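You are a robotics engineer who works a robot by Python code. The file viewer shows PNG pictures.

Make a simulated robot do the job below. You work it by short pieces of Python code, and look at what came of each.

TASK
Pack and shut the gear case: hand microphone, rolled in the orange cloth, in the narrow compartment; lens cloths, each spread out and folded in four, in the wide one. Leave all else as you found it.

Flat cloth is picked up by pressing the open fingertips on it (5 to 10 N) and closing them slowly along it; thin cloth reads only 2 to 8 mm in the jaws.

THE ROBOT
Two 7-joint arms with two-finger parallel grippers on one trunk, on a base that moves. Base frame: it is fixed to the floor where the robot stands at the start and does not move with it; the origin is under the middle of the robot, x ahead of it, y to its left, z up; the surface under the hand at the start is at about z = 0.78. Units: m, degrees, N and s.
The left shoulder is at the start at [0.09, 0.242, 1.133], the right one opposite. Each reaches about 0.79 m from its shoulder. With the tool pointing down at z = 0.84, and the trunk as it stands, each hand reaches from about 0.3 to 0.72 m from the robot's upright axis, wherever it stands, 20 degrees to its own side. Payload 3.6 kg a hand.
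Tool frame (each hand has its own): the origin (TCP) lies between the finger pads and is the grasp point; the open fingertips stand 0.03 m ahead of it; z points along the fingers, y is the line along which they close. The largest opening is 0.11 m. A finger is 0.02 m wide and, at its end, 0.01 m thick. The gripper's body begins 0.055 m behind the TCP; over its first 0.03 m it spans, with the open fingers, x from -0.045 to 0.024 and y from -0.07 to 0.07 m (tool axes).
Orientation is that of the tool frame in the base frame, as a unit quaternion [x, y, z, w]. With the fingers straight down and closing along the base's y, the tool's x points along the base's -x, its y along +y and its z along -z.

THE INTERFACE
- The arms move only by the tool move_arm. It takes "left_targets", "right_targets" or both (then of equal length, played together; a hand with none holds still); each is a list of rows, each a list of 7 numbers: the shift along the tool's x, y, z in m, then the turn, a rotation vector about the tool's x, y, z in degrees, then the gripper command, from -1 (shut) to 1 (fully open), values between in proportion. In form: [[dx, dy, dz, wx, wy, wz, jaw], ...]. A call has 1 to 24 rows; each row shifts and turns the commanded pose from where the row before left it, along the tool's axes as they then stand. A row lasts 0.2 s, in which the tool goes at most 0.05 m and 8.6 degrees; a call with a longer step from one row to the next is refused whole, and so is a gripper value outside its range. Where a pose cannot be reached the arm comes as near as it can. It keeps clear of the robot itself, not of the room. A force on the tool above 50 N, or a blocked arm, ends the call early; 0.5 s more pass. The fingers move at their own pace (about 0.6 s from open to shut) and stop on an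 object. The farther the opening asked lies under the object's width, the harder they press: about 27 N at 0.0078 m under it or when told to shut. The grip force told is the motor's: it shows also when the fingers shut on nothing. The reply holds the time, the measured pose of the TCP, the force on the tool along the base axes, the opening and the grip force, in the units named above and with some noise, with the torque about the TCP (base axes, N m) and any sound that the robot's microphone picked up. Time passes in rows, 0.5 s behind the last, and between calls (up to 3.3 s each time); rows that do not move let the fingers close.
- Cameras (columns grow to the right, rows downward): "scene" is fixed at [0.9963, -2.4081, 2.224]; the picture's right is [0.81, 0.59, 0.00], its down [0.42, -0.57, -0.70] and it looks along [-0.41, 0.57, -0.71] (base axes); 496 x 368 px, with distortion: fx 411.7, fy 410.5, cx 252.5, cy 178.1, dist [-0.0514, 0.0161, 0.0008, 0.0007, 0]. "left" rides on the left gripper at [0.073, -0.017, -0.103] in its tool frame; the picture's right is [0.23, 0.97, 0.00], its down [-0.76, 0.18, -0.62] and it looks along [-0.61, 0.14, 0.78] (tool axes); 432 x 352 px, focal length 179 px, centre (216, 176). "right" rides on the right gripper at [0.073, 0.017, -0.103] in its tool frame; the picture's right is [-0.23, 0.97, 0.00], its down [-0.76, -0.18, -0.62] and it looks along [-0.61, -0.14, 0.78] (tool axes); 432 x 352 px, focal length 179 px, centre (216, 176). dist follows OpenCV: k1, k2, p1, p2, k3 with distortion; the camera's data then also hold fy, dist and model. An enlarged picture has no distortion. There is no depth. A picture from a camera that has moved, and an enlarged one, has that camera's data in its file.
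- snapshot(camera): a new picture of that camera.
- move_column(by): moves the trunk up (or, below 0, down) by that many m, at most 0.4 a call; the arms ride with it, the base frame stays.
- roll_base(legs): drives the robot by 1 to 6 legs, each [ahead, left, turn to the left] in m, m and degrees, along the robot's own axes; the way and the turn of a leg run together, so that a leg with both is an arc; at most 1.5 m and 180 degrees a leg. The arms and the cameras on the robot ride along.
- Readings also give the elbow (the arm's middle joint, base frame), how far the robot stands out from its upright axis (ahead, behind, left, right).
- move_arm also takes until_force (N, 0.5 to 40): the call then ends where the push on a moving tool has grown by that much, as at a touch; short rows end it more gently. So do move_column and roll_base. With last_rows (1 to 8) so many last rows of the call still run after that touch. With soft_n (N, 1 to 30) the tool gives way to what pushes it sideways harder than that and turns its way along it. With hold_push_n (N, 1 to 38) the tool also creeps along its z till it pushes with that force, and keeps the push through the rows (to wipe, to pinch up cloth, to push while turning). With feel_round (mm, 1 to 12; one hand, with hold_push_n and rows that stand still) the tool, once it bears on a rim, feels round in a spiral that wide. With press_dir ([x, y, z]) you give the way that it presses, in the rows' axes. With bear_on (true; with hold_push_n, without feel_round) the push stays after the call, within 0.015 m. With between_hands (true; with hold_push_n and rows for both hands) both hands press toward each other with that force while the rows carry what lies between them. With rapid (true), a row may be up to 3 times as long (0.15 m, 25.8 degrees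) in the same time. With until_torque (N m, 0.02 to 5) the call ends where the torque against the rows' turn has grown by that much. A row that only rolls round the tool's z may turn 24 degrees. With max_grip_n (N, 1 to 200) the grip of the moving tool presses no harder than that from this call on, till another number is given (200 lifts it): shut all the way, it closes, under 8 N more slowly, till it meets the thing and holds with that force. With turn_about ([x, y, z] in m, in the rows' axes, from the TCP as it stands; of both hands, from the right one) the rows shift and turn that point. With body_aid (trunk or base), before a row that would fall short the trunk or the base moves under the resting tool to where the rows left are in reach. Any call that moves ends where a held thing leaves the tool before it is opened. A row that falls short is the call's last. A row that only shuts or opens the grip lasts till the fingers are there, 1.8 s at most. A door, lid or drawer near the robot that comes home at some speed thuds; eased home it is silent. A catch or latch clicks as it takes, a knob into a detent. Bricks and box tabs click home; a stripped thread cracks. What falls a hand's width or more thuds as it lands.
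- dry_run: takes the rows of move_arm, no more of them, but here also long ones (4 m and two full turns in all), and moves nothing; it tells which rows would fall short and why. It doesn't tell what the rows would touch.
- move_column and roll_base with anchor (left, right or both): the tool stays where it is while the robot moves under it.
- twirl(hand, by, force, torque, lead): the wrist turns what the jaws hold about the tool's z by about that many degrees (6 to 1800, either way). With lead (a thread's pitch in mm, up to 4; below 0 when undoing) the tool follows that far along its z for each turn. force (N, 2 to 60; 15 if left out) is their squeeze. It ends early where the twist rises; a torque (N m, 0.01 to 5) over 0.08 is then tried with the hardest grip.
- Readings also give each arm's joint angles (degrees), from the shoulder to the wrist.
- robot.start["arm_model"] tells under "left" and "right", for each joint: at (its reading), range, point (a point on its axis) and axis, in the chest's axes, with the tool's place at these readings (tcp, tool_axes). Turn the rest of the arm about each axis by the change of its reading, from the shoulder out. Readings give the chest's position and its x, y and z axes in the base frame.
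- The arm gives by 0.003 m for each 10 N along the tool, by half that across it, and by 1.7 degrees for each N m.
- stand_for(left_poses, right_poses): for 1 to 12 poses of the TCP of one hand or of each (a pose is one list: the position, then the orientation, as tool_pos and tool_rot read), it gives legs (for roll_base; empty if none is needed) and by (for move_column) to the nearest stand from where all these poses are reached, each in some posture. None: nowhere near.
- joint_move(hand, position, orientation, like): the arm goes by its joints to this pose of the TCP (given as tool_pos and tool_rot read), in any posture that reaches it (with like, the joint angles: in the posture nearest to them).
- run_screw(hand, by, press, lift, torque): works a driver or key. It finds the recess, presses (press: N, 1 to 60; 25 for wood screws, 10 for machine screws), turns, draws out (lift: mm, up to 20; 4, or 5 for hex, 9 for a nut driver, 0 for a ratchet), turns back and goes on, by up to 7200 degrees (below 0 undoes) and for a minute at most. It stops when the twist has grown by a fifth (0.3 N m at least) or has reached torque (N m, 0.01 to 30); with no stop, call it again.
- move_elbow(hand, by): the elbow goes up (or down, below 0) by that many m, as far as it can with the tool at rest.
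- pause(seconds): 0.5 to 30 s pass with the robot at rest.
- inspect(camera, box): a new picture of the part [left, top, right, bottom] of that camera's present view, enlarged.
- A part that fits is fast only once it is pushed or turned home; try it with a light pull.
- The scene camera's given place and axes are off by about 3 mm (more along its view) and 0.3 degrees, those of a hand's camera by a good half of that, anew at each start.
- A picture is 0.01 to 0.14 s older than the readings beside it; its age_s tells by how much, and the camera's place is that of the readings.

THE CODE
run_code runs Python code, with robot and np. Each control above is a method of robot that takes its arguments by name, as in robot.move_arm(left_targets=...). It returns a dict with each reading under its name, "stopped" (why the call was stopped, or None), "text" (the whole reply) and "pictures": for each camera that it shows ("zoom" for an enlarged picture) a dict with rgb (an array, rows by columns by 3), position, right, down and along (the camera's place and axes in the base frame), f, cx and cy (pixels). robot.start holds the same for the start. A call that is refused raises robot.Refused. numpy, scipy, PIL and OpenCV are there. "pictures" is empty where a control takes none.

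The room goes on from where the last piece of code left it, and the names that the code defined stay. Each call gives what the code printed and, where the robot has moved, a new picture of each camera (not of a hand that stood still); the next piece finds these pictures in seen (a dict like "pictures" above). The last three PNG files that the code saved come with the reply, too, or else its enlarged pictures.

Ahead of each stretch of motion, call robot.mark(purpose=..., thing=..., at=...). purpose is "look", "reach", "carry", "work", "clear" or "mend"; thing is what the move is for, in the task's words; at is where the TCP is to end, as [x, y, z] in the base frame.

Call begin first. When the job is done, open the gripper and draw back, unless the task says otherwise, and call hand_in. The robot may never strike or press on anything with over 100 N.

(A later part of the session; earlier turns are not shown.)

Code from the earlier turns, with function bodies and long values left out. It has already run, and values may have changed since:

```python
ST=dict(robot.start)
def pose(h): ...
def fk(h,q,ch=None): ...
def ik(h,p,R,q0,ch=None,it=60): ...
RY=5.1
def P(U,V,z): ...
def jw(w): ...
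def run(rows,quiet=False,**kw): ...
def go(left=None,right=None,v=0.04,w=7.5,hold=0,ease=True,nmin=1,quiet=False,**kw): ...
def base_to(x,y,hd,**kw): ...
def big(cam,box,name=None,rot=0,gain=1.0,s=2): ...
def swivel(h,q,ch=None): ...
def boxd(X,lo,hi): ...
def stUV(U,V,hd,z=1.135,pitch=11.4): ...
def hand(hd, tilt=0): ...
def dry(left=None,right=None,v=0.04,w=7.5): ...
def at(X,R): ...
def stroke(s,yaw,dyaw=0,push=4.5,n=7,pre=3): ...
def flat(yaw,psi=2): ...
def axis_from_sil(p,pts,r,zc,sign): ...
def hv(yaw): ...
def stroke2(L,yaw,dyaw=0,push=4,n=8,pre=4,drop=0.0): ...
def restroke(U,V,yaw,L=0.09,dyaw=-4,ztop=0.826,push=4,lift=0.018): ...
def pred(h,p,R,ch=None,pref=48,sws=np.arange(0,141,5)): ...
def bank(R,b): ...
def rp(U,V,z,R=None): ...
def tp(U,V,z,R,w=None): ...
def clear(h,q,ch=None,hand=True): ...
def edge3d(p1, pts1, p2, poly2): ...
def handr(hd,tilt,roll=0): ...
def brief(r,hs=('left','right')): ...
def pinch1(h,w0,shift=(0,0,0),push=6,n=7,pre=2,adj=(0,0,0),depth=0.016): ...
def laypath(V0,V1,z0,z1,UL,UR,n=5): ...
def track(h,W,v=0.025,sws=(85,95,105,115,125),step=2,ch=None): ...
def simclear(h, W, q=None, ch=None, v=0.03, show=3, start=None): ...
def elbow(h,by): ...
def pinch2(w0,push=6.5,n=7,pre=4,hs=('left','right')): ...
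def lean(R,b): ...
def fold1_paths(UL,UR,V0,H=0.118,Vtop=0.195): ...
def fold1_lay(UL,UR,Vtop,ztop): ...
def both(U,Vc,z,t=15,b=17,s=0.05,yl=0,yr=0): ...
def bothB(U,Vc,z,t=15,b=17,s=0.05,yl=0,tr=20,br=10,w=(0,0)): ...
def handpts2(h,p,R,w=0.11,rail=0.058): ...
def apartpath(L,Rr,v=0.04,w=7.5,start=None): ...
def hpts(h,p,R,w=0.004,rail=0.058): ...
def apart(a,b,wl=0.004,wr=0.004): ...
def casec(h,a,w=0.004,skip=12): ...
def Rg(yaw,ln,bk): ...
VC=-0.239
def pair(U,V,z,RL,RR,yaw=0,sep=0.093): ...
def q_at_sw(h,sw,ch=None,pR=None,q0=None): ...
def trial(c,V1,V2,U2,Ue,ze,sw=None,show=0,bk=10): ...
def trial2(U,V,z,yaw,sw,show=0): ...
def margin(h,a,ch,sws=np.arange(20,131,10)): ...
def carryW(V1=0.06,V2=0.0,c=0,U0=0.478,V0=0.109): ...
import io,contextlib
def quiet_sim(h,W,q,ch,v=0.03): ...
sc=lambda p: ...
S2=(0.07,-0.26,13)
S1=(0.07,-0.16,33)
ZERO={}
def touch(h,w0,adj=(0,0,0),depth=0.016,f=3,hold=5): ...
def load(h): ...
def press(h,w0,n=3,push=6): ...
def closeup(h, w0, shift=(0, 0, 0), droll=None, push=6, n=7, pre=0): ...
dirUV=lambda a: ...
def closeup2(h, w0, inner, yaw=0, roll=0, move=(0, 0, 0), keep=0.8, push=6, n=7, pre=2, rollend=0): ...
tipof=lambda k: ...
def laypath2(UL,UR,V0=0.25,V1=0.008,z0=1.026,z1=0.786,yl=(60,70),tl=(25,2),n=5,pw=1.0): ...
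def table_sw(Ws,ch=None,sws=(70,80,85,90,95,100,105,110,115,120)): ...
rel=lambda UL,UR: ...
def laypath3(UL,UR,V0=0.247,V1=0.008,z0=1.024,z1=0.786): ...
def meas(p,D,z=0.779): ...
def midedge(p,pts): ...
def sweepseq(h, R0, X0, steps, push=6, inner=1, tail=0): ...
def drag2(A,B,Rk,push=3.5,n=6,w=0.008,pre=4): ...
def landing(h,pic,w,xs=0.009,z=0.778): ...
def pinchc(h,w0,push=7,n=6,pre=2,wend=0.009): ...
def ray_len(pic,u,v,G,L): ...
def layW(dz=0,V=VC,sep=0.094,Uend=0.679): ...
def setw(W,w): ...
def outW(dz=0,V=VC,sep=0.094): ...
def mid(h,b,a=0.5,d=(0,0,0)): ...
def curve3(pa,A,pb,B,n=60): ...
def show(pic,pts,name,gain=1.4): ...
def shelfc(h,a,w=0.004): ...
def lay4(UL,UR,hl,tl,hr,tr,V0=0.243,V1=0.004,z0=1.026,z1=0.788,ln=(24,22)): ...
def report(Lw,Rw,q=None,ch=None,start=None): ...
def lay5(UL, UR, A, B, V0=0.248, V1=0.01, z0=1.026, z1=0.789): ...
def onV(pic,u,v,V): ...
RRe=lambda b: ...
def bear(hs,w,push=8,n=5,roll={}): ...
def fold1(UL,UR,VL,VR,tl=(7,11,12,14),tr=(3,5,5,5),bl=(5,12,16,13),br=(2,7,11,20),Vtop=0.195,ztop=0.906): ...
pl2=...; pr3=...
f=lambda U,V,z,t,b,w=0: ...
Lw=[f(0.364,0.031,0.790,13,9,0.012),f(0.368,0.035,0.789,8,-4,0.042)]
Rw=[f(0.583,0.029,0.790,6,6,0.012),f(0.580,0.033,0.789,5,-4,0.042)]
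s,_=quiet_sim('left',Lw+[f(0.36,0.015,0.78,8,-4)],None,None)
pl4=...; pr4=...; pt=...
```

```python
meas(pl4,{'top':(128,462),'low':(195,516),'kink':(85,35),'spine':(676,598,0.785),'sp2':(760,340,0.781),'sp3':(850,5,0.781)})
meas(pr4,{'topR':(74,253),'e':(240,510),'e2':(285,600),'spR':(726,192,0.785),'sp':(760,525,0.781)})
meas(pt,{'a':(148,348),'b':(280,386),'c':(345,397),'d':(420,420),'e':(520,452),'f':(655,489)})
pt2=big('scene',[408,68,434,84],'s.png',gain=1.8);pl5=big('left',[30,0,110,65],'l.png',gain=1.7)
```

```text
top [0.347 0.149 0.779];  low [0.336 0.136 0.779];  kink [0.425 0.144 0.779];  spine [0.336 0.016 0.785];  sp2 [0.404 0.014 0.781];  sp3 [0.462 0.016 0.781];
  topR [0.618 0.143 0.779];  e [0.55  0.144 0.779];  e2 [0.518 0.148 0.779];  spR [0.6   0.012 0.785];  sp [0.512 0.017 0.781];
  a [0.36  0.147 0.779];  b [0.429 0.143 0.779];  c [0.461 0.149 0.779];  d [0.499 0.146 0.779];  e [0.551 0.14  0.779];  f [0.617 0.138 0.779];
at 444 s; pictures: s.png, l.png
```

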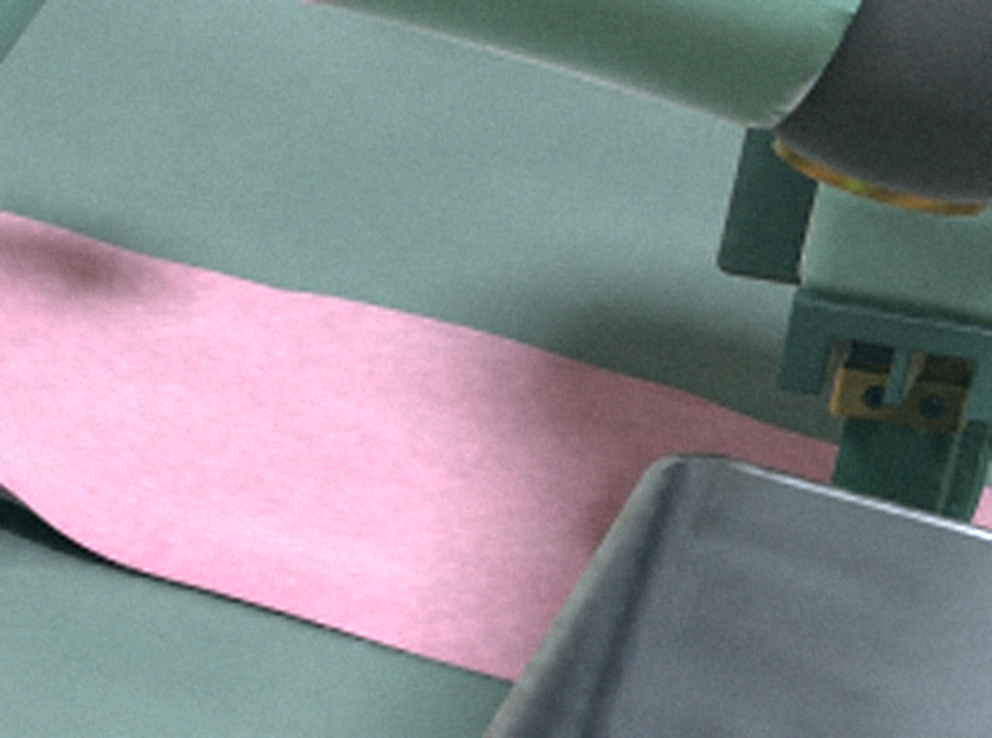

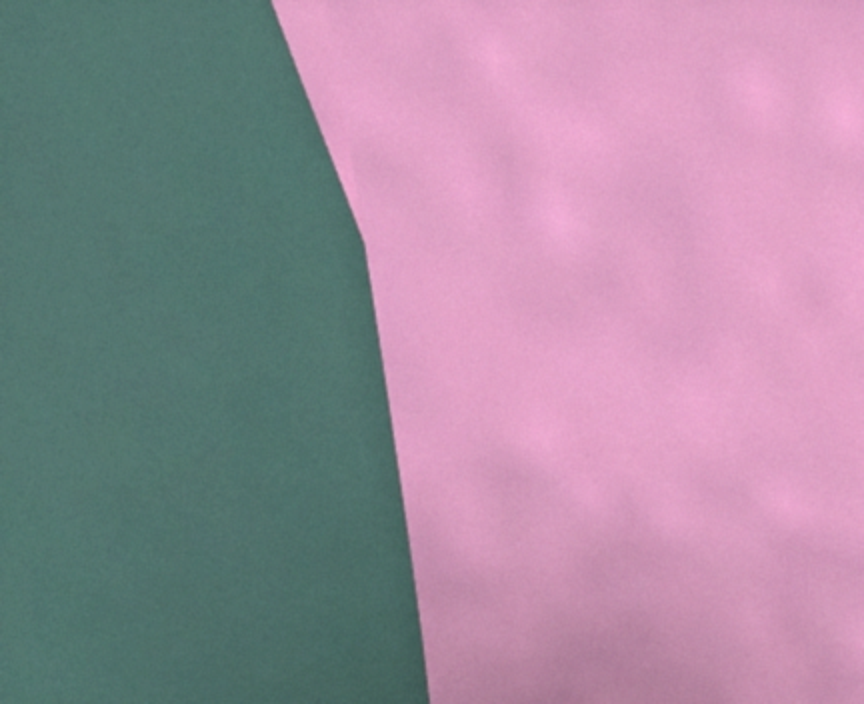

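```python
robot.mark(purpose="work",thing="pink lens cloth",at=[float(x) for x in P(0.467,0.024,0.81)])
drag2((-0.009,-0.012),(-0.009,-0.009),pose('left')[1],push=3.5,n=4,w=0.042,pre=5)
pl4=big('left',[30,0,280,200],'l.png',gain=1.5);pr4=big('right',[40,80,270,230],'r.png',gain=1.5);pt=big('scene',[395,45,465,100],'s.png',gain=1.3)
```

```text
left tip [0.3597 0.0239 0.7829] F [1.1, 1.6, 4.9] w 0.0423 g 0.2 q [  73   18  -91  122   91 -109  -76] elb [0.202 0.298 0.984] clr 0.076
  right tip [0.5706 0.0255 0.7817] F [0.6, 1.4, 3.8] w 0.0423 g 0.0 q [  94   25 -103   92 -131   94   75] elb [ 0.581 -0.237  1.083]
at 446 s; pictures: scene, right, left, l.png, r.png, s.png
```

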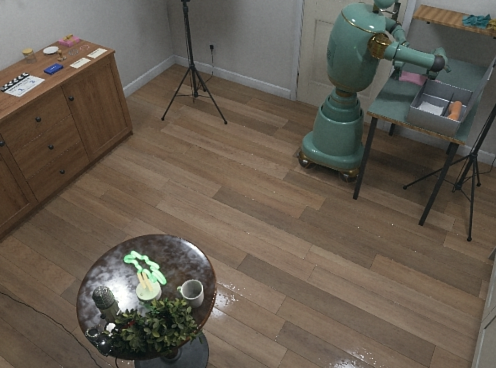

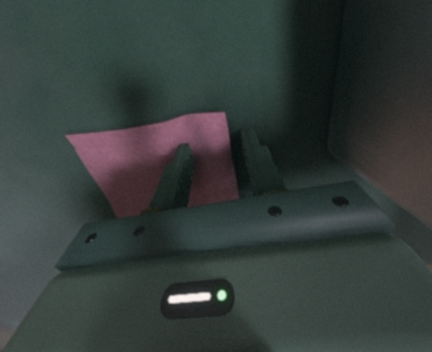

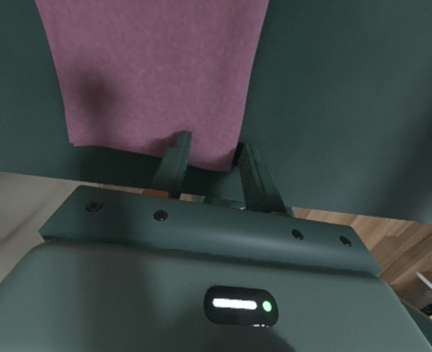

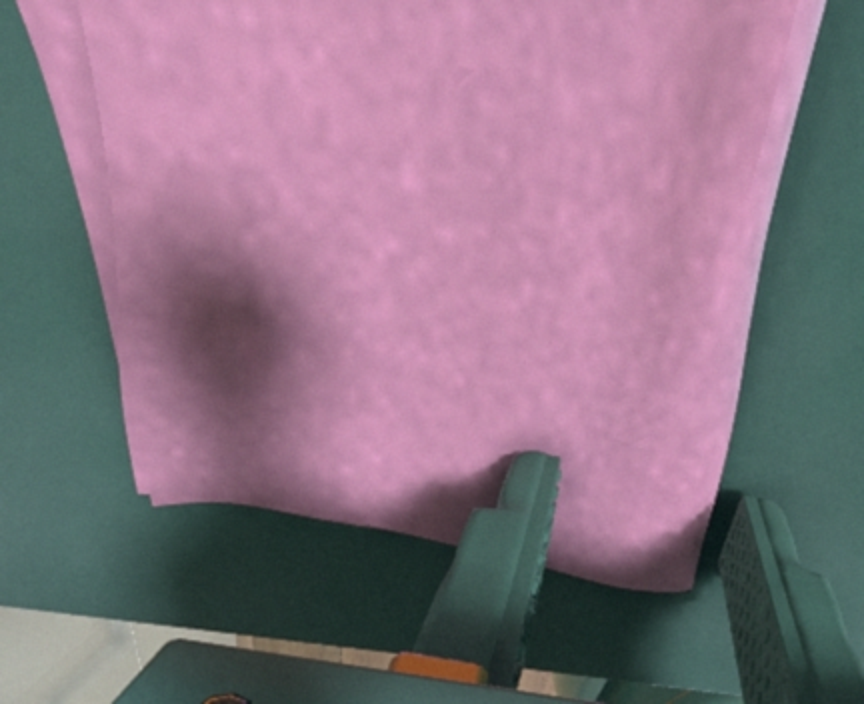

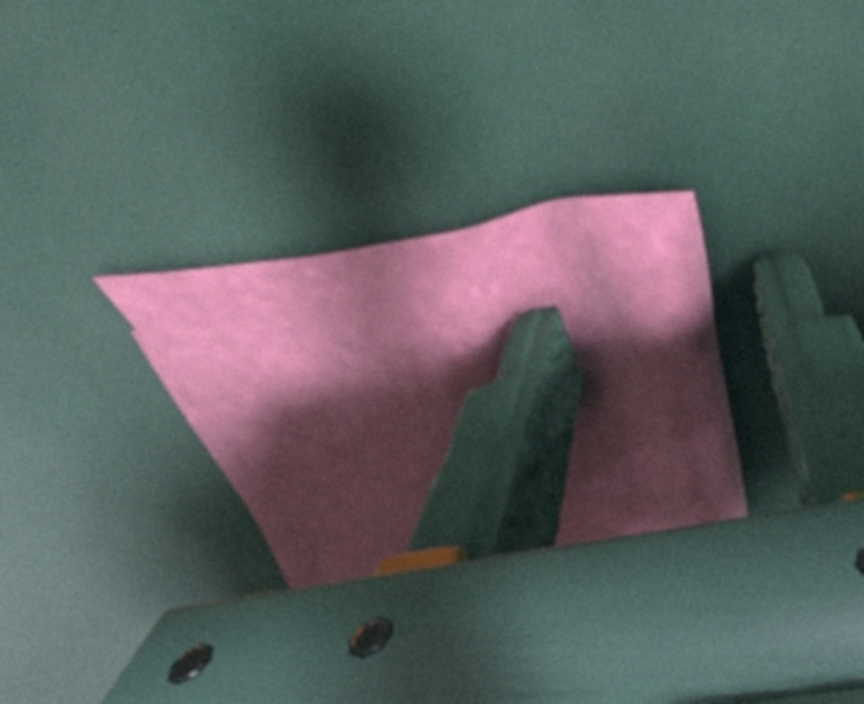

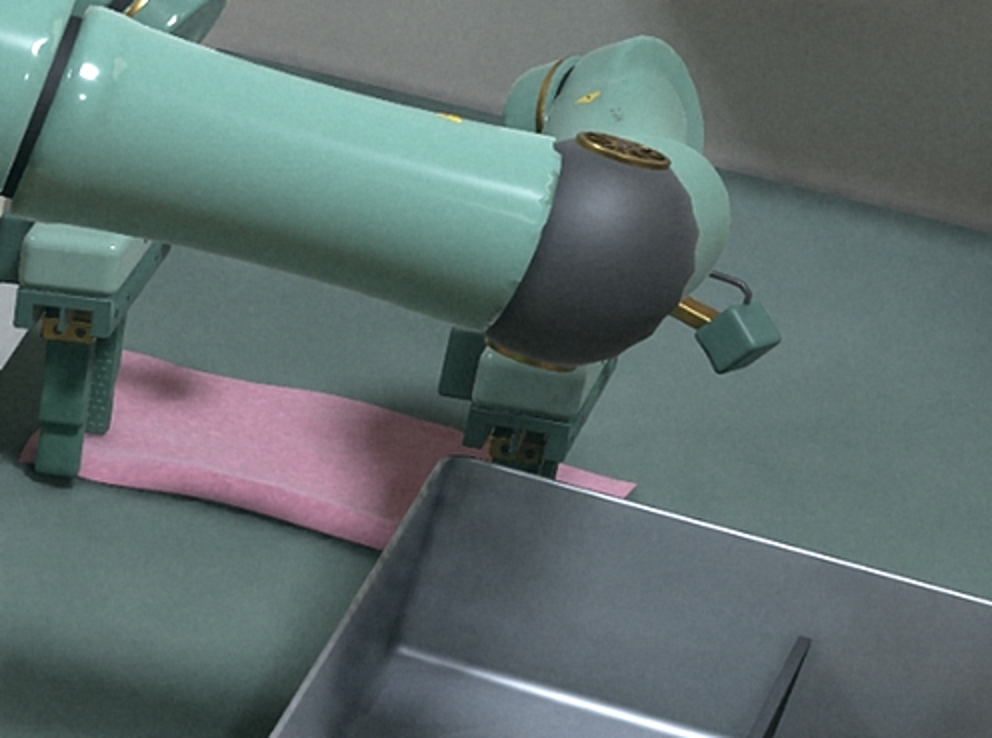

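```python
meas(pl4,{'topL':(137,493),'lowL':(154,506),'lowE':(20,5),'topE':(80,10,0.781),'spL':(693,590,0.781),'sp':(825,5,0.783)})
meas(pr4,{'topR':(93,277),'lowR':(131,330),'spR':(694,191,0.781),'sp':(747,515,0.783),'e':(288,587)})
def hov2(Uc,VL,VR,z=0.81): return tp(Uc,VL,z,Rg(95,-16,0),0.04),tp(Uc,VR,z,hand(90,30),0.04)
a,b=hov2(0.470,0.130,0.030)
Lw=[f(0.362,0.03,0.81,8,-4,0.042),tp(0.385,0.10,0.835,Rg(45,-10,5),0.04),tp(0.44,0.135,0.825,Rg(80,-15,2),0.04),a]
Rw=[f(0.571,0.028,0.81,6,-3,0.042),tp(0.565,0.035,0.835,hand(45,18),0.04),tp(0.51,0.03,0.825,hand(80,28),0.04),b]
report(Lw,Rw);simclear('left',Lw);print(apart(a,b,0.04,0.04),casec('right',tp(0.47,0.028,0.784,hand(90,30)),0.04))
```

```text
topL [0.339 0.139 0.779];  lowL [0.336 0.136 0.779];  lowE [0.423 0.143 0.779];  topE [0.424 0.133 0.781];  spL [0.337 0.005 0.781];  sp [0.455 0.014 0.783];
  topR [0.609 0.142 0.779];  lowR [0.596 0.142 0.779];  spR [0.597 0.013 0.781];  sp [0.511 0.016 0.783];  e [0.515 0.149 0.779];
shelf L [216 205 193 179 162 145 130 117 104  92  81  74  70  72  77  81]
shelf R [217 215 222 229 237 244 240 238 239 242 246 251 256 261 265 268]
apart [54 49 43 56 70 64 59 72 79 74 59 59 70 59 53 52]
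case R 0.007
   0 [0.36 0.03 0.83] err0.000 sw98 clr64 [  76   18  -90  123   94 -110  -75] [0.21 0.3  1.  ]
   3 [0.37 0.06 0.86] err0.000 sw97 clr41 [  79   23  -86  122  102 -108  -63] [0.19 0.33 1.02]
   6 [0.38 0.1  0.86] err0.000 sw94 clr26 [  80   29  -82  118  106 -103  -53] [0.17 0.35 1.03]
   9 [0.41 0.13 0.86] err0.000 sw92 clr3 [  81   29  -81  108  111 -100  -43] [0.17 0.35 1.03]
   12 [0.45 0.14 0.85] err0.000 sw91 clr-4 [ 82  25 -82  95 114 -98 -32] [0.19 0.34 1.04]
   14 [0.47 0.14 0.84] err0.000 sw92 clr2 [ 83  20 -83  86 115 -97 -25] [0.21 0.32 1.04]
left min clearance -4 mm max err 0.000 end swivel 92
0.05212360669509722 0.008337298374409179
at 446 s; pictures: none, as the robot has not moved
```

```python
ch2=stUV(*S2)
def simbase(h,wp,q,sa,sb):
    m=9
    for a_ in np.linspace(0,1,11):
        ch=stUV(*(np.array(sa)+(np.array(sb)-np.array(sa))*a_));q,e,pts=ik(h,wp[0],wp[1],q,ch,20);m=min(m,clear(h,q,ch,hand=False))
    return q,m,e
def simfrom(h,wp,W,q,ch,v=0.03):
    b_=io.StringIO()
    with contextlib.redirect_stdout(b_): q=simclear(h,W,q=q,ch=ch,show=0,v=v,start={h:(wp[0],wp[1])})
    return b_.getvalue().strip(),q
def carry2(Uc,Vc,sep):
    return [pair(Uc,Vc-0.002,0.815,Rg(90,-14,0),Rg(88,22,0),0,sep),pair(Uc+0.002,Vc-0.012,0.85,Rg(85,-16,2),Rg(81,22,2),0,sep),pair(Uc+0.004,Vc-0.052,0.895,Rg(80,-18,3),Rg(74,20,3),0,sep),pair(0.478,Vc-0.125,0.955,Rg(75,-17,6),Rg(66,17,6),0,sep),pair(0.481,-0.16,0.975,Rg(70,-13,10),Rg(60,18,10),0,sep),pair(0.49,VC+0.004,0.968,Rg(70,-11,10),Rg(60,19,10),0,sep)]
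for tl in(30,24,20): 
    b=tp(0.47,0.028,0.783,hand(91,tl));print(tl,casec('right',b,0.04).round(3),apart(tp(0.47,0.13,0.78,Rg(95,-16,0)),b,0.04,0.04).round(3))
a,b=hov2(0.470,0.130,0.030);CW=[x[0] for x in carry2(0.47,0.08,0.098)]
for M_ in(f(0.365,0.035,0.82,10,-4,0.042),tp(0.40,0.06,0.835,Rg(40,-6,8),0.04),tp(0.44,0.08,0.835,Rg(70,-8,6),0.04)):
    s,q=quiet_sim('left',[M_],None,None);q2,m,e=simbase('left',M_,q,S1,S2);print(s,'| base',round(m,3),round(swivel('left',q2,ch2)),np.round(q2))
    print('    ',simfrom('left',M_,[a],q2,ch2)[0],simfrom('left',M_,[a]+CW,q2,ch2)[0])
    for sw in(60,50,40):
        try:
            q3=q_at_sw('left',sw,ch2,(M_[0],M_[1]),q2)[0];s3,q4=simfrom('left',M_,[a],q3,ch2);print('     ',sw,np.round(q3),s3,'|',simfrom('left',a,CW,q4,ch2)[0])
        except Exception as e_: print('     ',sw,'none')
```

```text
30 0.008 0.055
24 0.015 0.039
20 0.021 0.028
left min clearance 52 mm max err 0.000 end swivel 98 | base 0.052 86 [ 70.  66. -80. 143.  89. -96. -87.]
     left min clearance 2 mm max err 0.000 end swivel 78 left min clearance -0 mm max err 0.000 end swivel 114
      60 [  30.   53.  -34.  143.   99. -127.  -85.] left min clearance 54 mm max err 0.000 end swivel 53 | left min clearance 23 mm max err 0.000 end swivel 92
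      50 [  23.   45.  -25.  143.  104. -140.  -82.] left min clearance 66 mm max err 0.000 end swivel 47 | left min clearance 35 mm max err 0.000 end swivel 89
      40 [  19.   36.  -18.  143.  113. -157.  -75.] left min clearance 66 mm max err 0.000 end swivel 47 | left min clearance 35 mm max err 0.000 end swivel 88
left min clearance 29 mm max err 0.000 end swivel 97 | base 0.03 82 [ 72.  67. -75. 134.  99. -95. -59.]
     left min clearance 4 mm max err 0.000 end swivel 77 left min clearance -2 mm max err 0.000 end swivel 112
      60 [  39.   55.  -35.  134.  106. -122.  -53.] left min clearance 53 mm max err 0.000 end swivel 53 | left min clearance 23 mm max err 0.000 end swivel 92
      50 [  32.   47.  -25.  134.  111. -136.  -49.] left min clearance 68 mm max err 0.000 end swivel 45 | left min clearance 40 mm max err 0.000 end swivel 87
      40 [  27.   39.  -17.  134.  119. -154.  -41.] left min clearance 69 mm max err 0.000 end swivel 42 | left min clearance 43 mm max err 0.000 end swivel 86
left min clearance 12 mm max err 0.000 end swivel 96 | base 0.012 80 [ 75.  64. -75. 122. 106. -94. -38.]
     left min clearance 5 mm max err 0.000 end swivel 77 left min clearance -3 mm max err 0.000 end swivel 111
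      60 [  47.   54.  -40.  122.  109. -119.  -32.] left min clearance 50 mm max err 0.000 end swivel 55 | left min clearance 20 mm max err 0.000 end swivel 93
      50 [  40.   47.  -29.  122.  112. -132.  -27.] left min clearance 68 mm max err 0.000 end swivel 45 | left min clearance 39 mm max err 0.000 end swivel 87
      40 [  35.   40.  -20.  122.  118. -147.  -21.] left min clearance 69 mm max err 0.000 end swivel 40 | left min clearance 48 mm max err 0.000 end swivel 85
at 446 s; pictures: none, as the robot has not moved
```

```python
ML=tp(0.40,0.06,0.835,Rg(40,-6,8),0.04);MR=tp(0.565,0.04,0.835,hand(48,16),0.04)
Lw=[f(0.362,0.027,0.803,8,-4,0.042),ML];Rw=[f(0.571,0.028,0.803,6,-4,0.042),MR]
report(Lw,Rw);s,_=quiet_sim('left',Lw,None,None);print(s)
if float(s.split()[3])>=20 and dry(Lw,Rw):
    robot.mark(purpose="reach",thing="pink lens cloth",at=[float(x) for x in P(0.47,0.08,0.81)])
    go(Lw,Rw,v=0.025)
    XS2=P(S2[0],S2[1],0);base_to(XS2[0],XS2[1],S2[2]+RY,anchor='both')
    q0=np.array(ST['left_joint angles']);q=q_at_sw('left',48)[0];dz=fk('left',q,None)[2][3][2]-fk('left',q0,None)[2][3][2];print(swivel('left',q0),dz)
    elbow('left',float(dz))
```

```text
shelf L [216 209 203 197 190 182 171 161 157]
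shelf R [215 214 219 225 231 237 232 229 227]
apart [54 47 39 46 50 60 52 36 34]
case R 0.03
left min clearance 28 mm max err 0.000 end swivel 97
  left tip [0.3995 0.0599 0.8337] F [-0.2, 0.3, 0.4] w 0.0403 g 0.1 q [  81   21  -85  117  102 -105  -46] elb [0.204 0.321 1.027] clr 0.028
  right tip [0.5645 0.0394 0.8337] F [0.0, -0.1, 0.4] w 0.0403 g 0.1 q [ 101   32 -106  108 -133   82   43] elb [ 0.591 -0.275  1.122] 
  left tip [0.4003 0.0588 0.8334] F [0.4, 0.0, 0.4] w 0.0403 g 0.1 q [ 74  67 -77 133 100 -94 -60] elb [0.173 0.294 1.068] clr 0.048
  right tip [0.5658 0.0388 0.8332] F [-0.2, 0.1, 0.1] w 0.0403 g 0.0 q [  96  -20 -101   48 -120   80   14] elb [ 0.454 -0.282  1.095] 
[0.0912, -0.2557, 18.2] [0.61, 0.31, 0.58, 0.31]
82.93879172306958 -0.1415207625802941
  left tip [0.3993 0.059  0.8331] F [0.6, 0.1, 0.1] w 0.0403 g 0.0 q [  31   47  -24  133  112 -137  -49] elb [0.151 0.23  0.931] clr 0.118
swivel 49
at 454 s; pictures: scene, right, left
```

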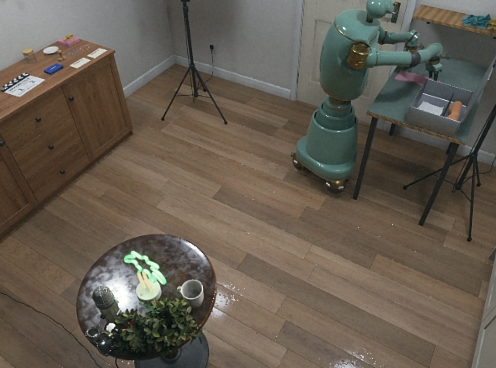

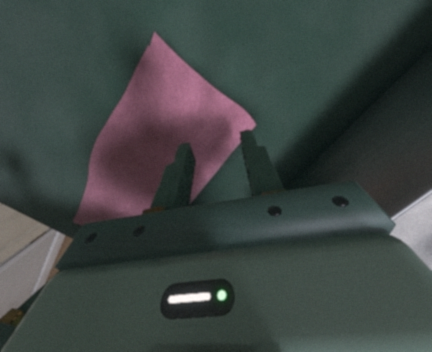

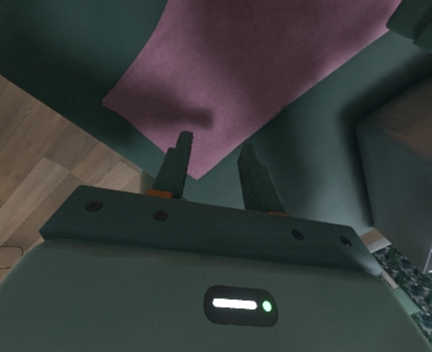

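```python
a=tp(0.470,0.130,0.796,Rg(93,-16,0),0.04);b=tp(0.470,0.032,0.80,hand(93,24),0.04)
Lw=[tp(0.44,0.115,0.825,Rg(72,-13,3),0.04),a];Rw=[tp(0.52,0.032,0.825,hand(78,23),0.04),b]
report(Lw,Rw);s,_=quiet_sim('left',Lw,None,None);print(s)
if float(s.split()[3])>=20 and dry(Lw,Rw) and apartpath(Lw,Rw)>0.022:
    go(Lw,Rw,v=0.025)
    pl4=big('left',[60,60,380,260],'l.png',gain=1.5);pr4=big('right',[60,0,380,240],'r.png',gain=1.4);pl5=big('left',[160,110,280,200],'l2.png',gain=1.8)
```

```text
shelf L [150 138 122 107  96  89  86  88  91]
shelf R [230 233 237 240 244 247 251 255 256]
apart [41 44 39 30 36 42 34 31 34]
case R 0.013
left min clearance 74 mm max err 0.000 end swivel 43
apart [0.041 0.044 0.039 0.03  0.036 0.042 0.034 0.031 0.034]
  left tip [0.4705 0.1305 0.797 ] F [0.1, -0.1, 0.2] w 0.0403 g 0.0 q [  42   44  -25   99  115 -128  -24] elb [0.19  0.23  0.943] clr 0.074
  right tip [0.4711 0.031  0.8001] F [-0.3, -0.1, 0.2] w 0.0403 g 0.0 q [  90   -8 -101   75 -118   64  -11] elb [ 0.486 -0.34   1.066]
at 457 s; pictures: scene, right, left, l.png, r.png, l2.png
```

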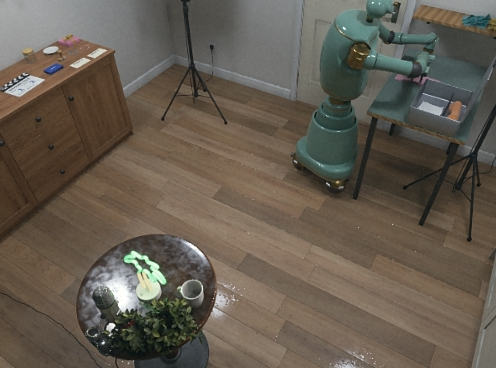

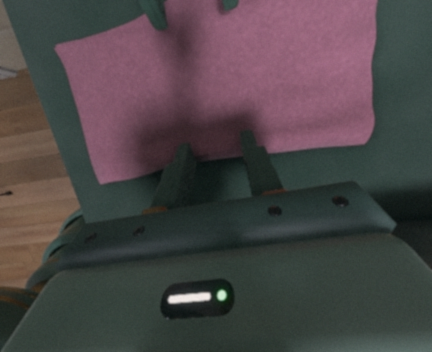

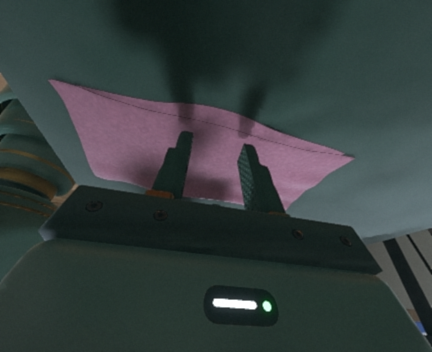

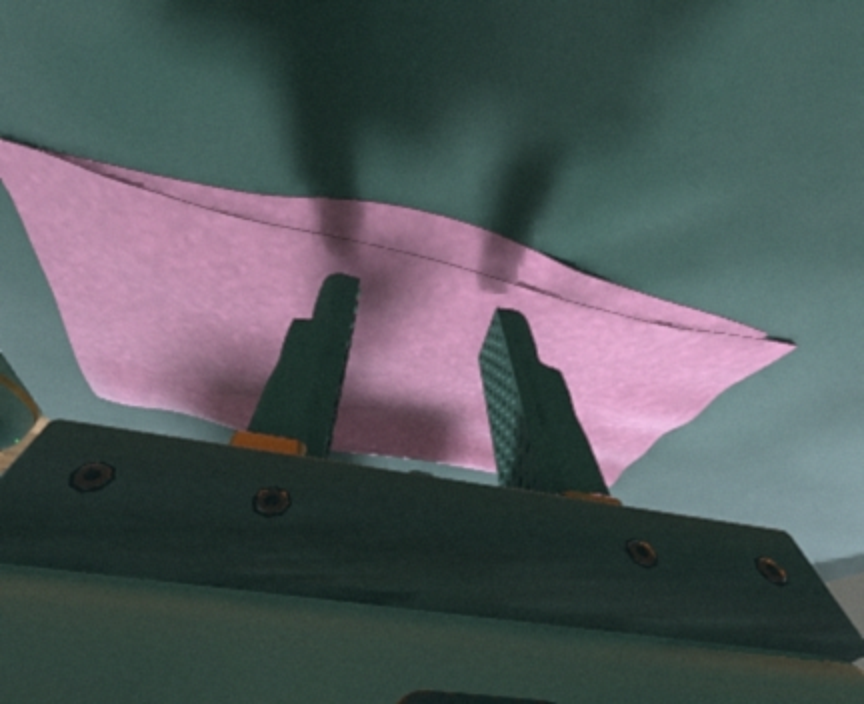

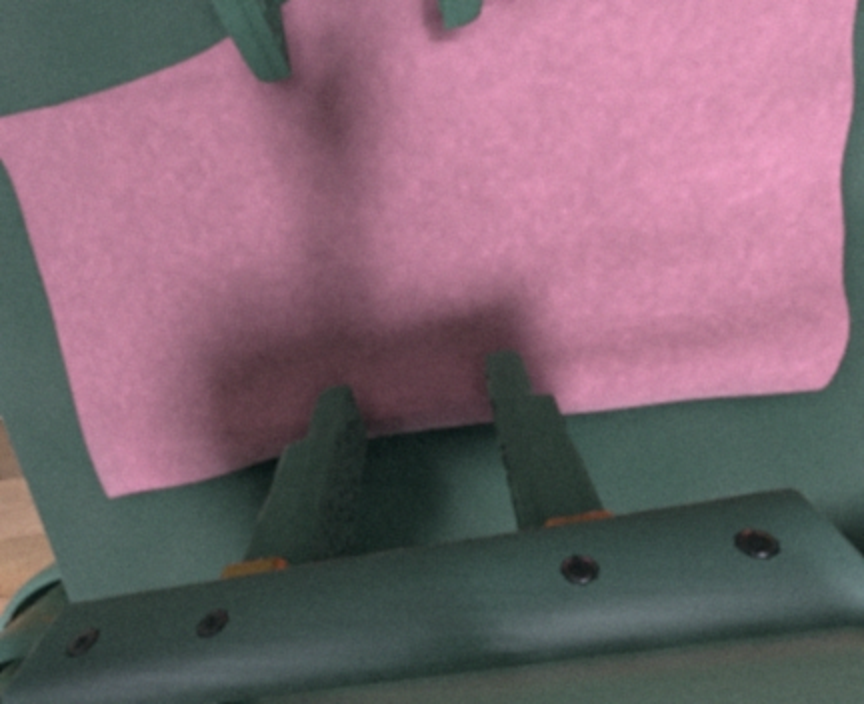

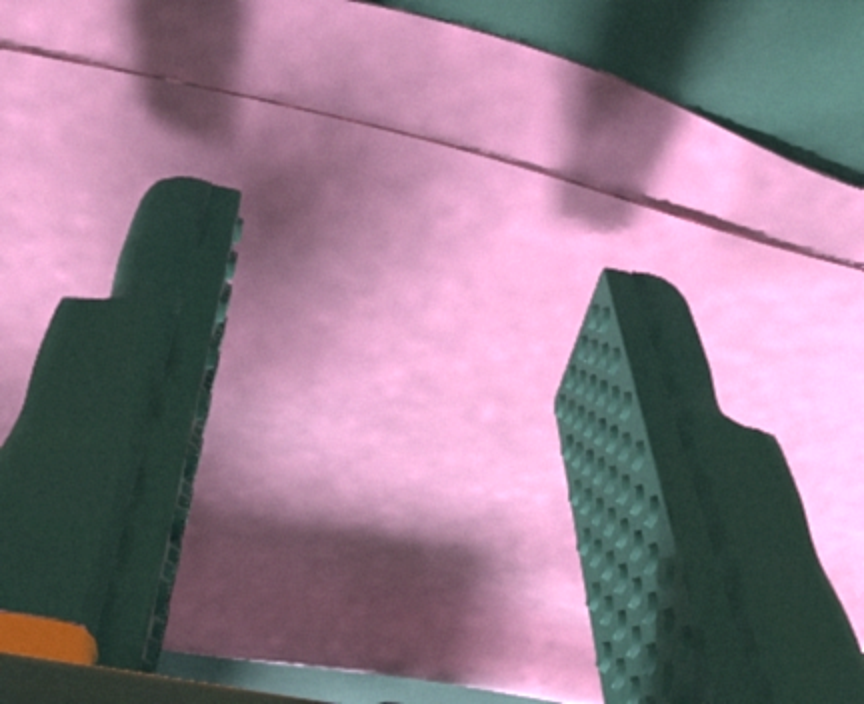

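```python
meas(pl5,{'top1':(170,80,0.7805),'top2':(400,133,0.7805),'top3':(640,198,0.7805),'low2':(400,10),'low3':(640,88)},0.7785)
meas(pl4,{'low1':(330,198),'R':(796,346),'lowR':(765,335)},0.7785)
landing('left',pl5,0.04)
meas(pr4,{'spL':(108,497),'sp1':(275,459),'sp2':(420,431),'sp3':(565,414),'spR':(826,388),'eR':(848,325)},0.782)
landing('right',pr4,0.04,xs=-0.009)
```

```text
top1 [0.439 0.138 0.78 ];  top2 [0.466 0.139 0.78 ];  top3 [0.497 0.139 0.78 ];  low2 [0.462 0.154 0.778];  low3 [0.491 0.153 0.778];
  low1 [0.436 0.149 0.778];  R [0.607 0.144 0.778];  lowR [0.592 0.145 0.778];
 lands [0.4461 0.138 ] px [236.  83.] +5mm V [243.  48.]
 lands [0.494  0.1403] px [621. 173.] +5mm V [637. 142.]
  spL [0.34  0.008 0.782];  sp1 [0.411 0.015 0.782];  sp2 [0.467 0.017 0.782];  sp3 [0.518 0.016 0.782];  spR [0.6   0.013 0.782];  eR [0.605 0.032 0.782];
 lands [0.4476 0.0215] px [367. 426.] +5mm V [365. 412.]
 lands [0.4955 0.0242] px [497. 399.] +5mm V [496. 385.]
at 457 s; pictures: none, as the robot has not moved
```

```python
def level(h,w,push=7.5,tol=0.011,n=6):
    ZERO[h]=(np.array(ST[h+'_force'],float),np.array(ST[h+'_torque'],float))
    y=bear((h,),w,push=push,n=n)[h]
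    for _ in range(3):
        if abs(y)<tol: break
        y=bear((h,),w,push=push,n=3,roll={h:-float(np.clip(y/0.05,-0.45,0.45))})[h]
    return y
def shut(hs,w0,push=7.5,wend=0.006):
    R=pose(hs[0])[1];rows=[[0,0,0,0,0,0,jw(w)] for w in np.linspace(w0-0.005,wend,7)]+[[0,0,0,0,0,0,-1]]
    return run({h:[list(x) for x in rows] for h in hs},hold_push_n=push,press_dir=[float(x) for x in R.inv().apply([0,0,-1])])
go([tp(0.4705,0.1345,0.786,Rg(91,-16,0),0.04)],[tp(0.4705,0.033,0.794,hand(92,24),0.04)],v=0.008,quiet=True,hold=2)
y=level('left',0.04)
pl5=big('left',[160,110,280,200],'l2.png',gain=1.8)
```

```text
F tool [-1.8 -0.2 -7.1] T [ 0.168  0.08  -0.038] load at tool y = -0.0229 (fingers at +-0.0242) tip [0.4705 0.1341 0.7788]
  F tool [-1.7 -0.1 -7.8] T [-0.005  0.07   0.011] load at tool y = 0.0010 (fingers at +-0.0242) tip [0.4705 0.1342 0.7789]
at 460 s; pictures: scene, right, left, l2.png
```

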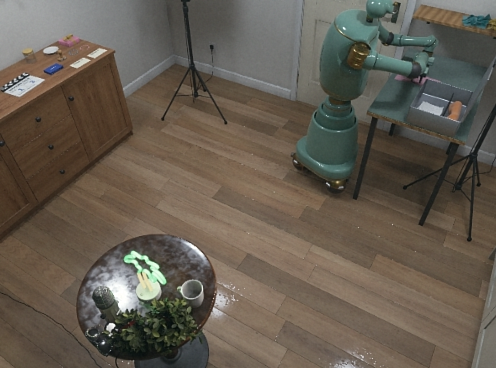

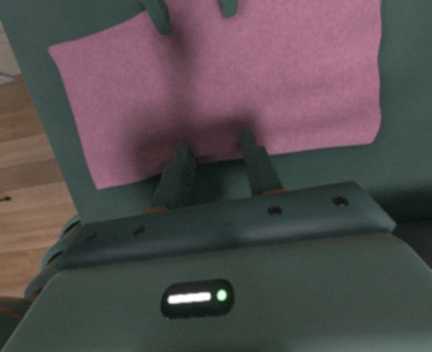

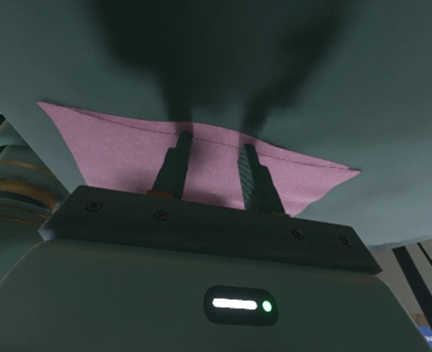

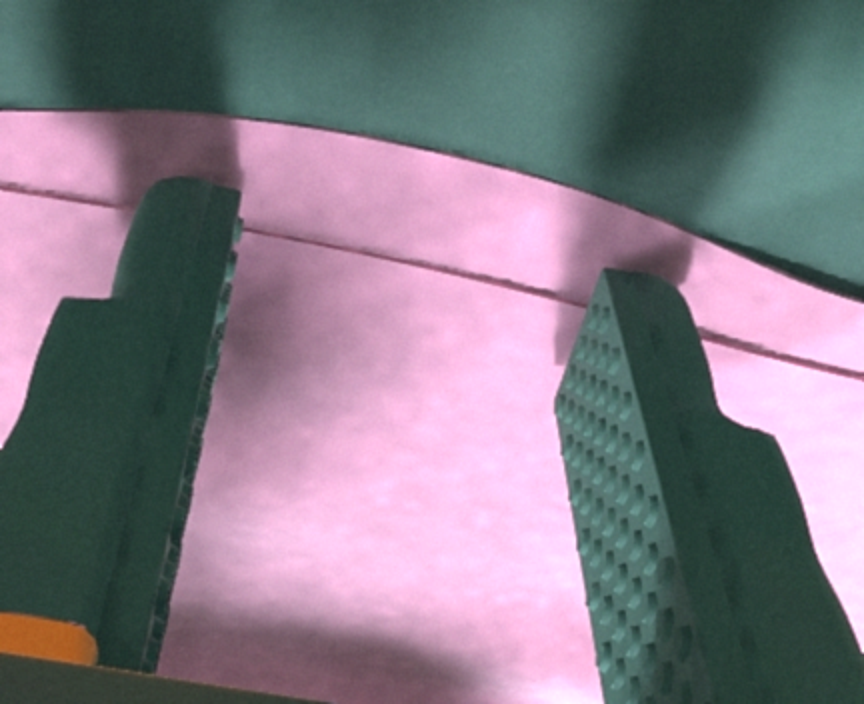

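```python
robot.mark(purpose="work",thing="pink lens cloth",at=[float(x) for x in P(0.47,0.083,0.81)])
shut(('left',),0.04,push=7)
pl5=big('left',[160,100,280,190],'l2.png',gain=1.8);pr4=big('right',[40,0,400,240],'r.png',gain=1.4)
```

```text
left tip [0.4713 0.134  0.7793] F [1.9, -0.6, 5.8] w 0.0062 g 5.7 q [  40   43  -25   97  111 -127  -30] elb [0.189 0.224 0.935] clr 0.083
at 468 s; pictures: scene, left, l2.png, r.png
```

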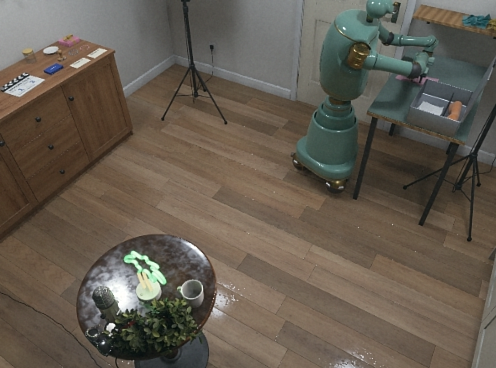

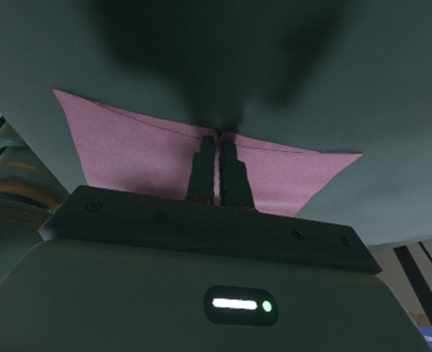

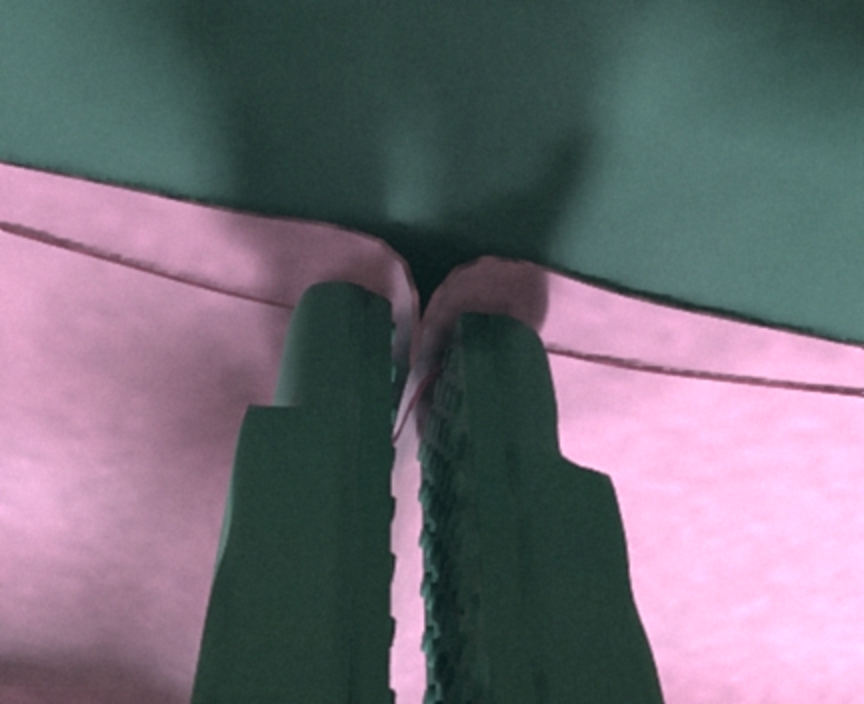

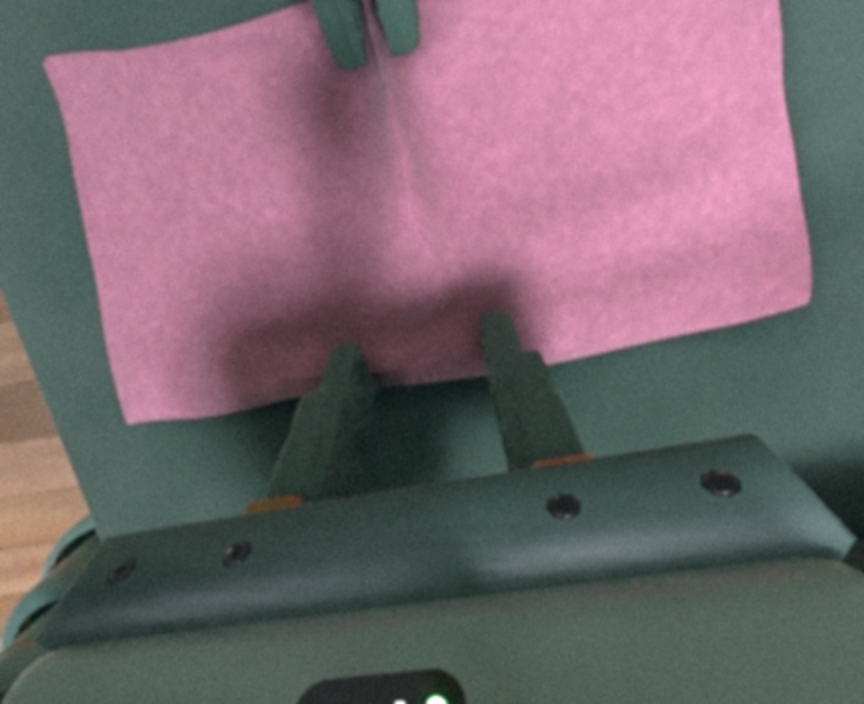

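```python
R=pose('left')[1]
run({'left':[[0,0,0,0,0,0,jw(0.0022)],[0,0,0,0,0,0,-1],[0,0,0,0,0,0,-1]]},hold_push_n=3,press_dir=[float(x) for x in R.inv().apply([0,0,-1])])
meas(pr4,{'spL':(128,424),'sp1':(290,403),'sp2':(430,382),'sp3':(550,364),'spR':(808,302)},0.782)
pl5=big('left',[160,100,280,190],'l2.png',gain=1.8)
```

```text
left tip [0.4712 0.1339 0.7794] F [0.9, 0.0, 3.5] w 0.0042 g 20.7 q [  40   43  -25   97  111 -126  -30] elb [0.188 0.224 0.935] clr 0.083
  spL [0.341 0.022 0.782];  sp1 [0.413 0.02  0.782];  sp2 [0.47  0.02  0.782];  sp3 [0.515 0.019 0.782];  spR [0.603 0.027 0.782];
at 469 s; pictures: scene, l2.png
```

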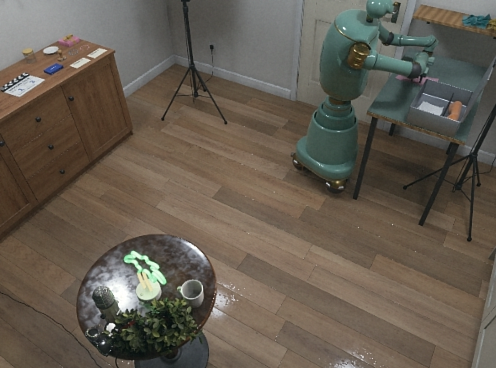

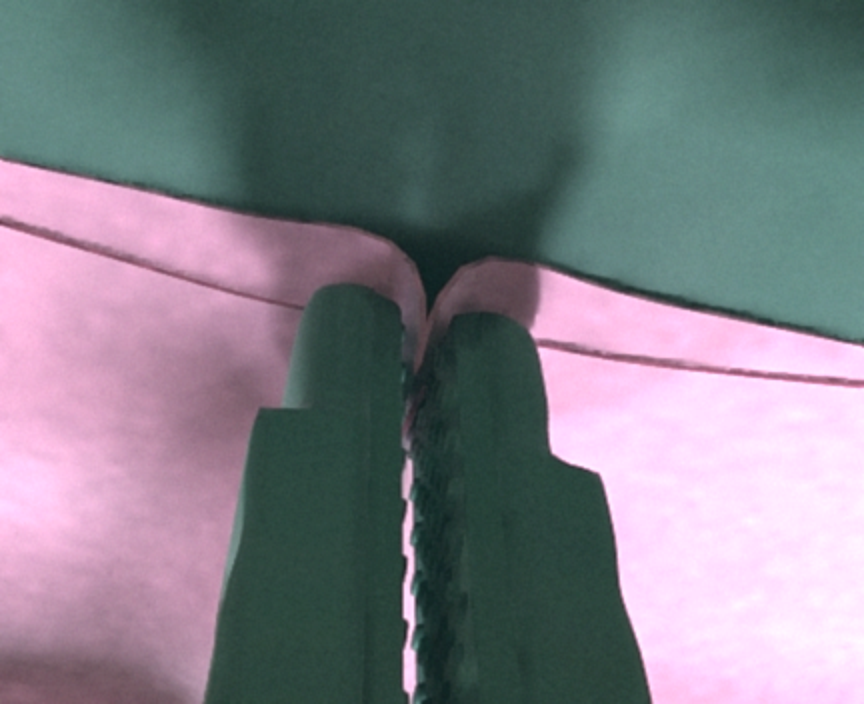

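```python
go(None,[tp(0.472,0.036,0.789,hand(91,24),0.04)],v=0.008,quiet=True,hold=2)
y=level('right',0.04,push=7)
shut(('right',),0.04,push=7,wend=0.009)
pr4=big('right',[40,0,400,240],'r.png',gain=1.4);pr5=big('right',[160,90,280,190],'r2.png',gain=1.6)
```

```text
F tool [ 2.7  1.  -4.6] T [-0.052  0.025 -0.013] load at tool y = 0.0046 (fingers at +-0.0242) tip [0.4721 0.0359 0.7834]
  right tip [0.4724 0.0371 0.7831] F [-0.2, 1.8, 7.6] w 0.0045 g 16.8 q [  88   -9 -102   73 -120   61   -9] elb [ 0.48  -0.335  1.054]
at 475 s; pictures: scene, right, r.png, r2.png
```

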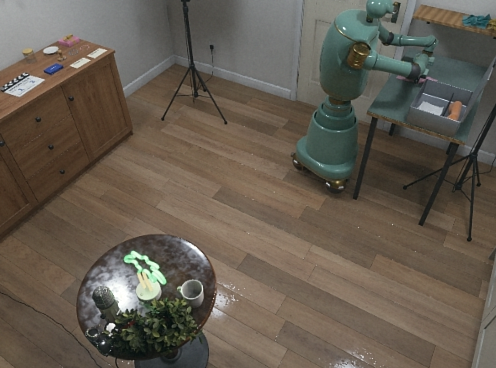

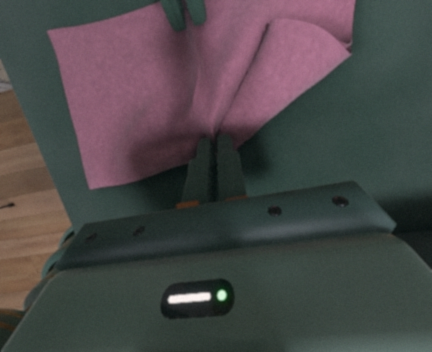

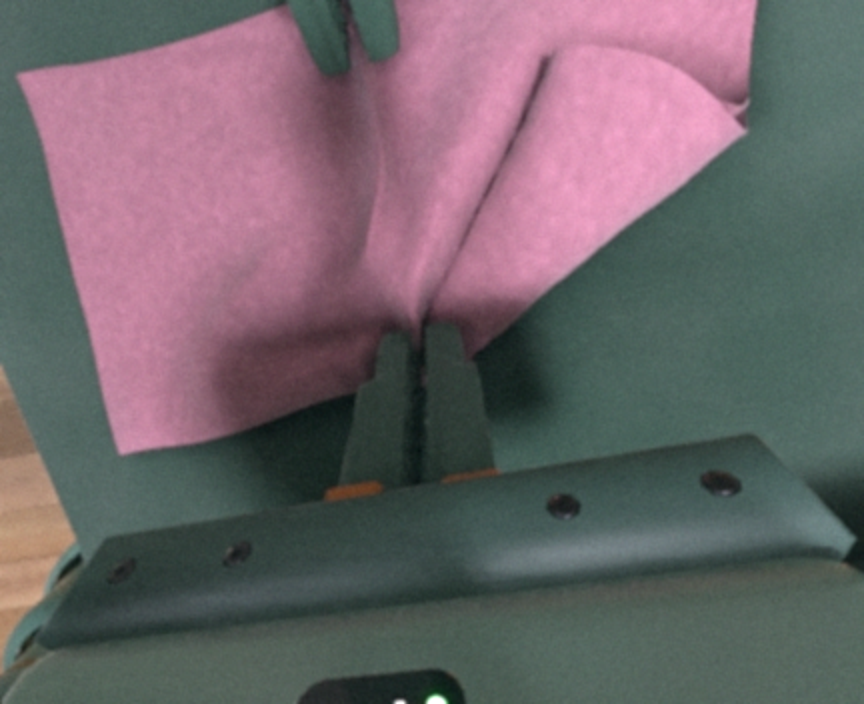

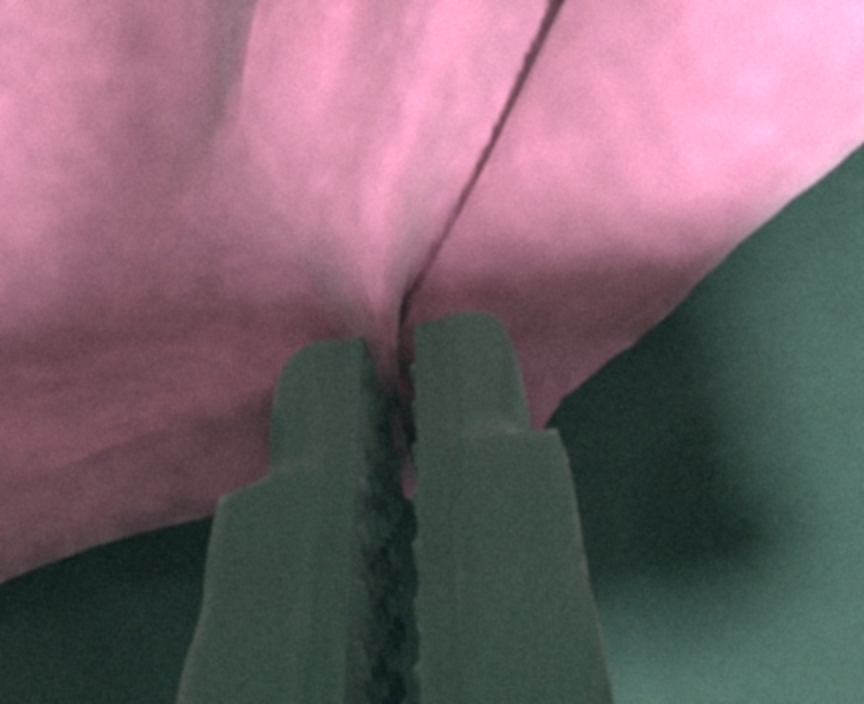

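```python
CW=carry2(0.472,0.0855,0.097)
Lw=[x[0] for x in CW];Rw=[x[1] for x in CW]
report(Lw,Rw);s,_=quiet_sim('left',Lw,None,None);print(s)
if float(s.split()[3])>=20 and dry(Lw,Rw):
    robot.mark(purpose="carry",thing="pink lens cloth",at=[float(x) for x in P(0.679,VC,0.83)])
    go(Lw[:3],Rw[:3],v=0.018)
    pl4=big('left',[100,20,340,240],'l.png',gain=1.5);pr4=big('right',[80,0,360,240],'r.png',gain=1.3);pt=big('scene',[400,45,450,92],'s.png',gain=1.4)
```

```text
shelf L [ 93  80  70  71  84  93  97 107 123 142 165 189 215 240 266 290 315 340 352]
shelf R [255 244 240 243 253 267 281 297 315 334 356 380 406 431 456 480 504 528 540]
apart [30 23 26 26 26 27 28 29 31 31 29 28 27 27 27 27 26 26 26]
case R 0.023
left min clearance 40 mm max err 0.000 end swivel 87
  left tip [0.4765 0.0824 0.8935] F [0.7, -0.3, 0.1] w 0.0042 g 20.8 q [  55   48  -33  109  130 -132  -19] elb [0.219 0.249 0.988] clr 0.046
  right tip [ 0.4756 -0.0149  0.8918] F [-0.6, 1.0, 0.3] w 0.002 g 8.9 q [ 102   -1  -97   91 -119   77   11] elb [ 0.508 -0.374  1.132]
at 478 s; pictures: scene, right, left, l.png, r.png, s.png
```

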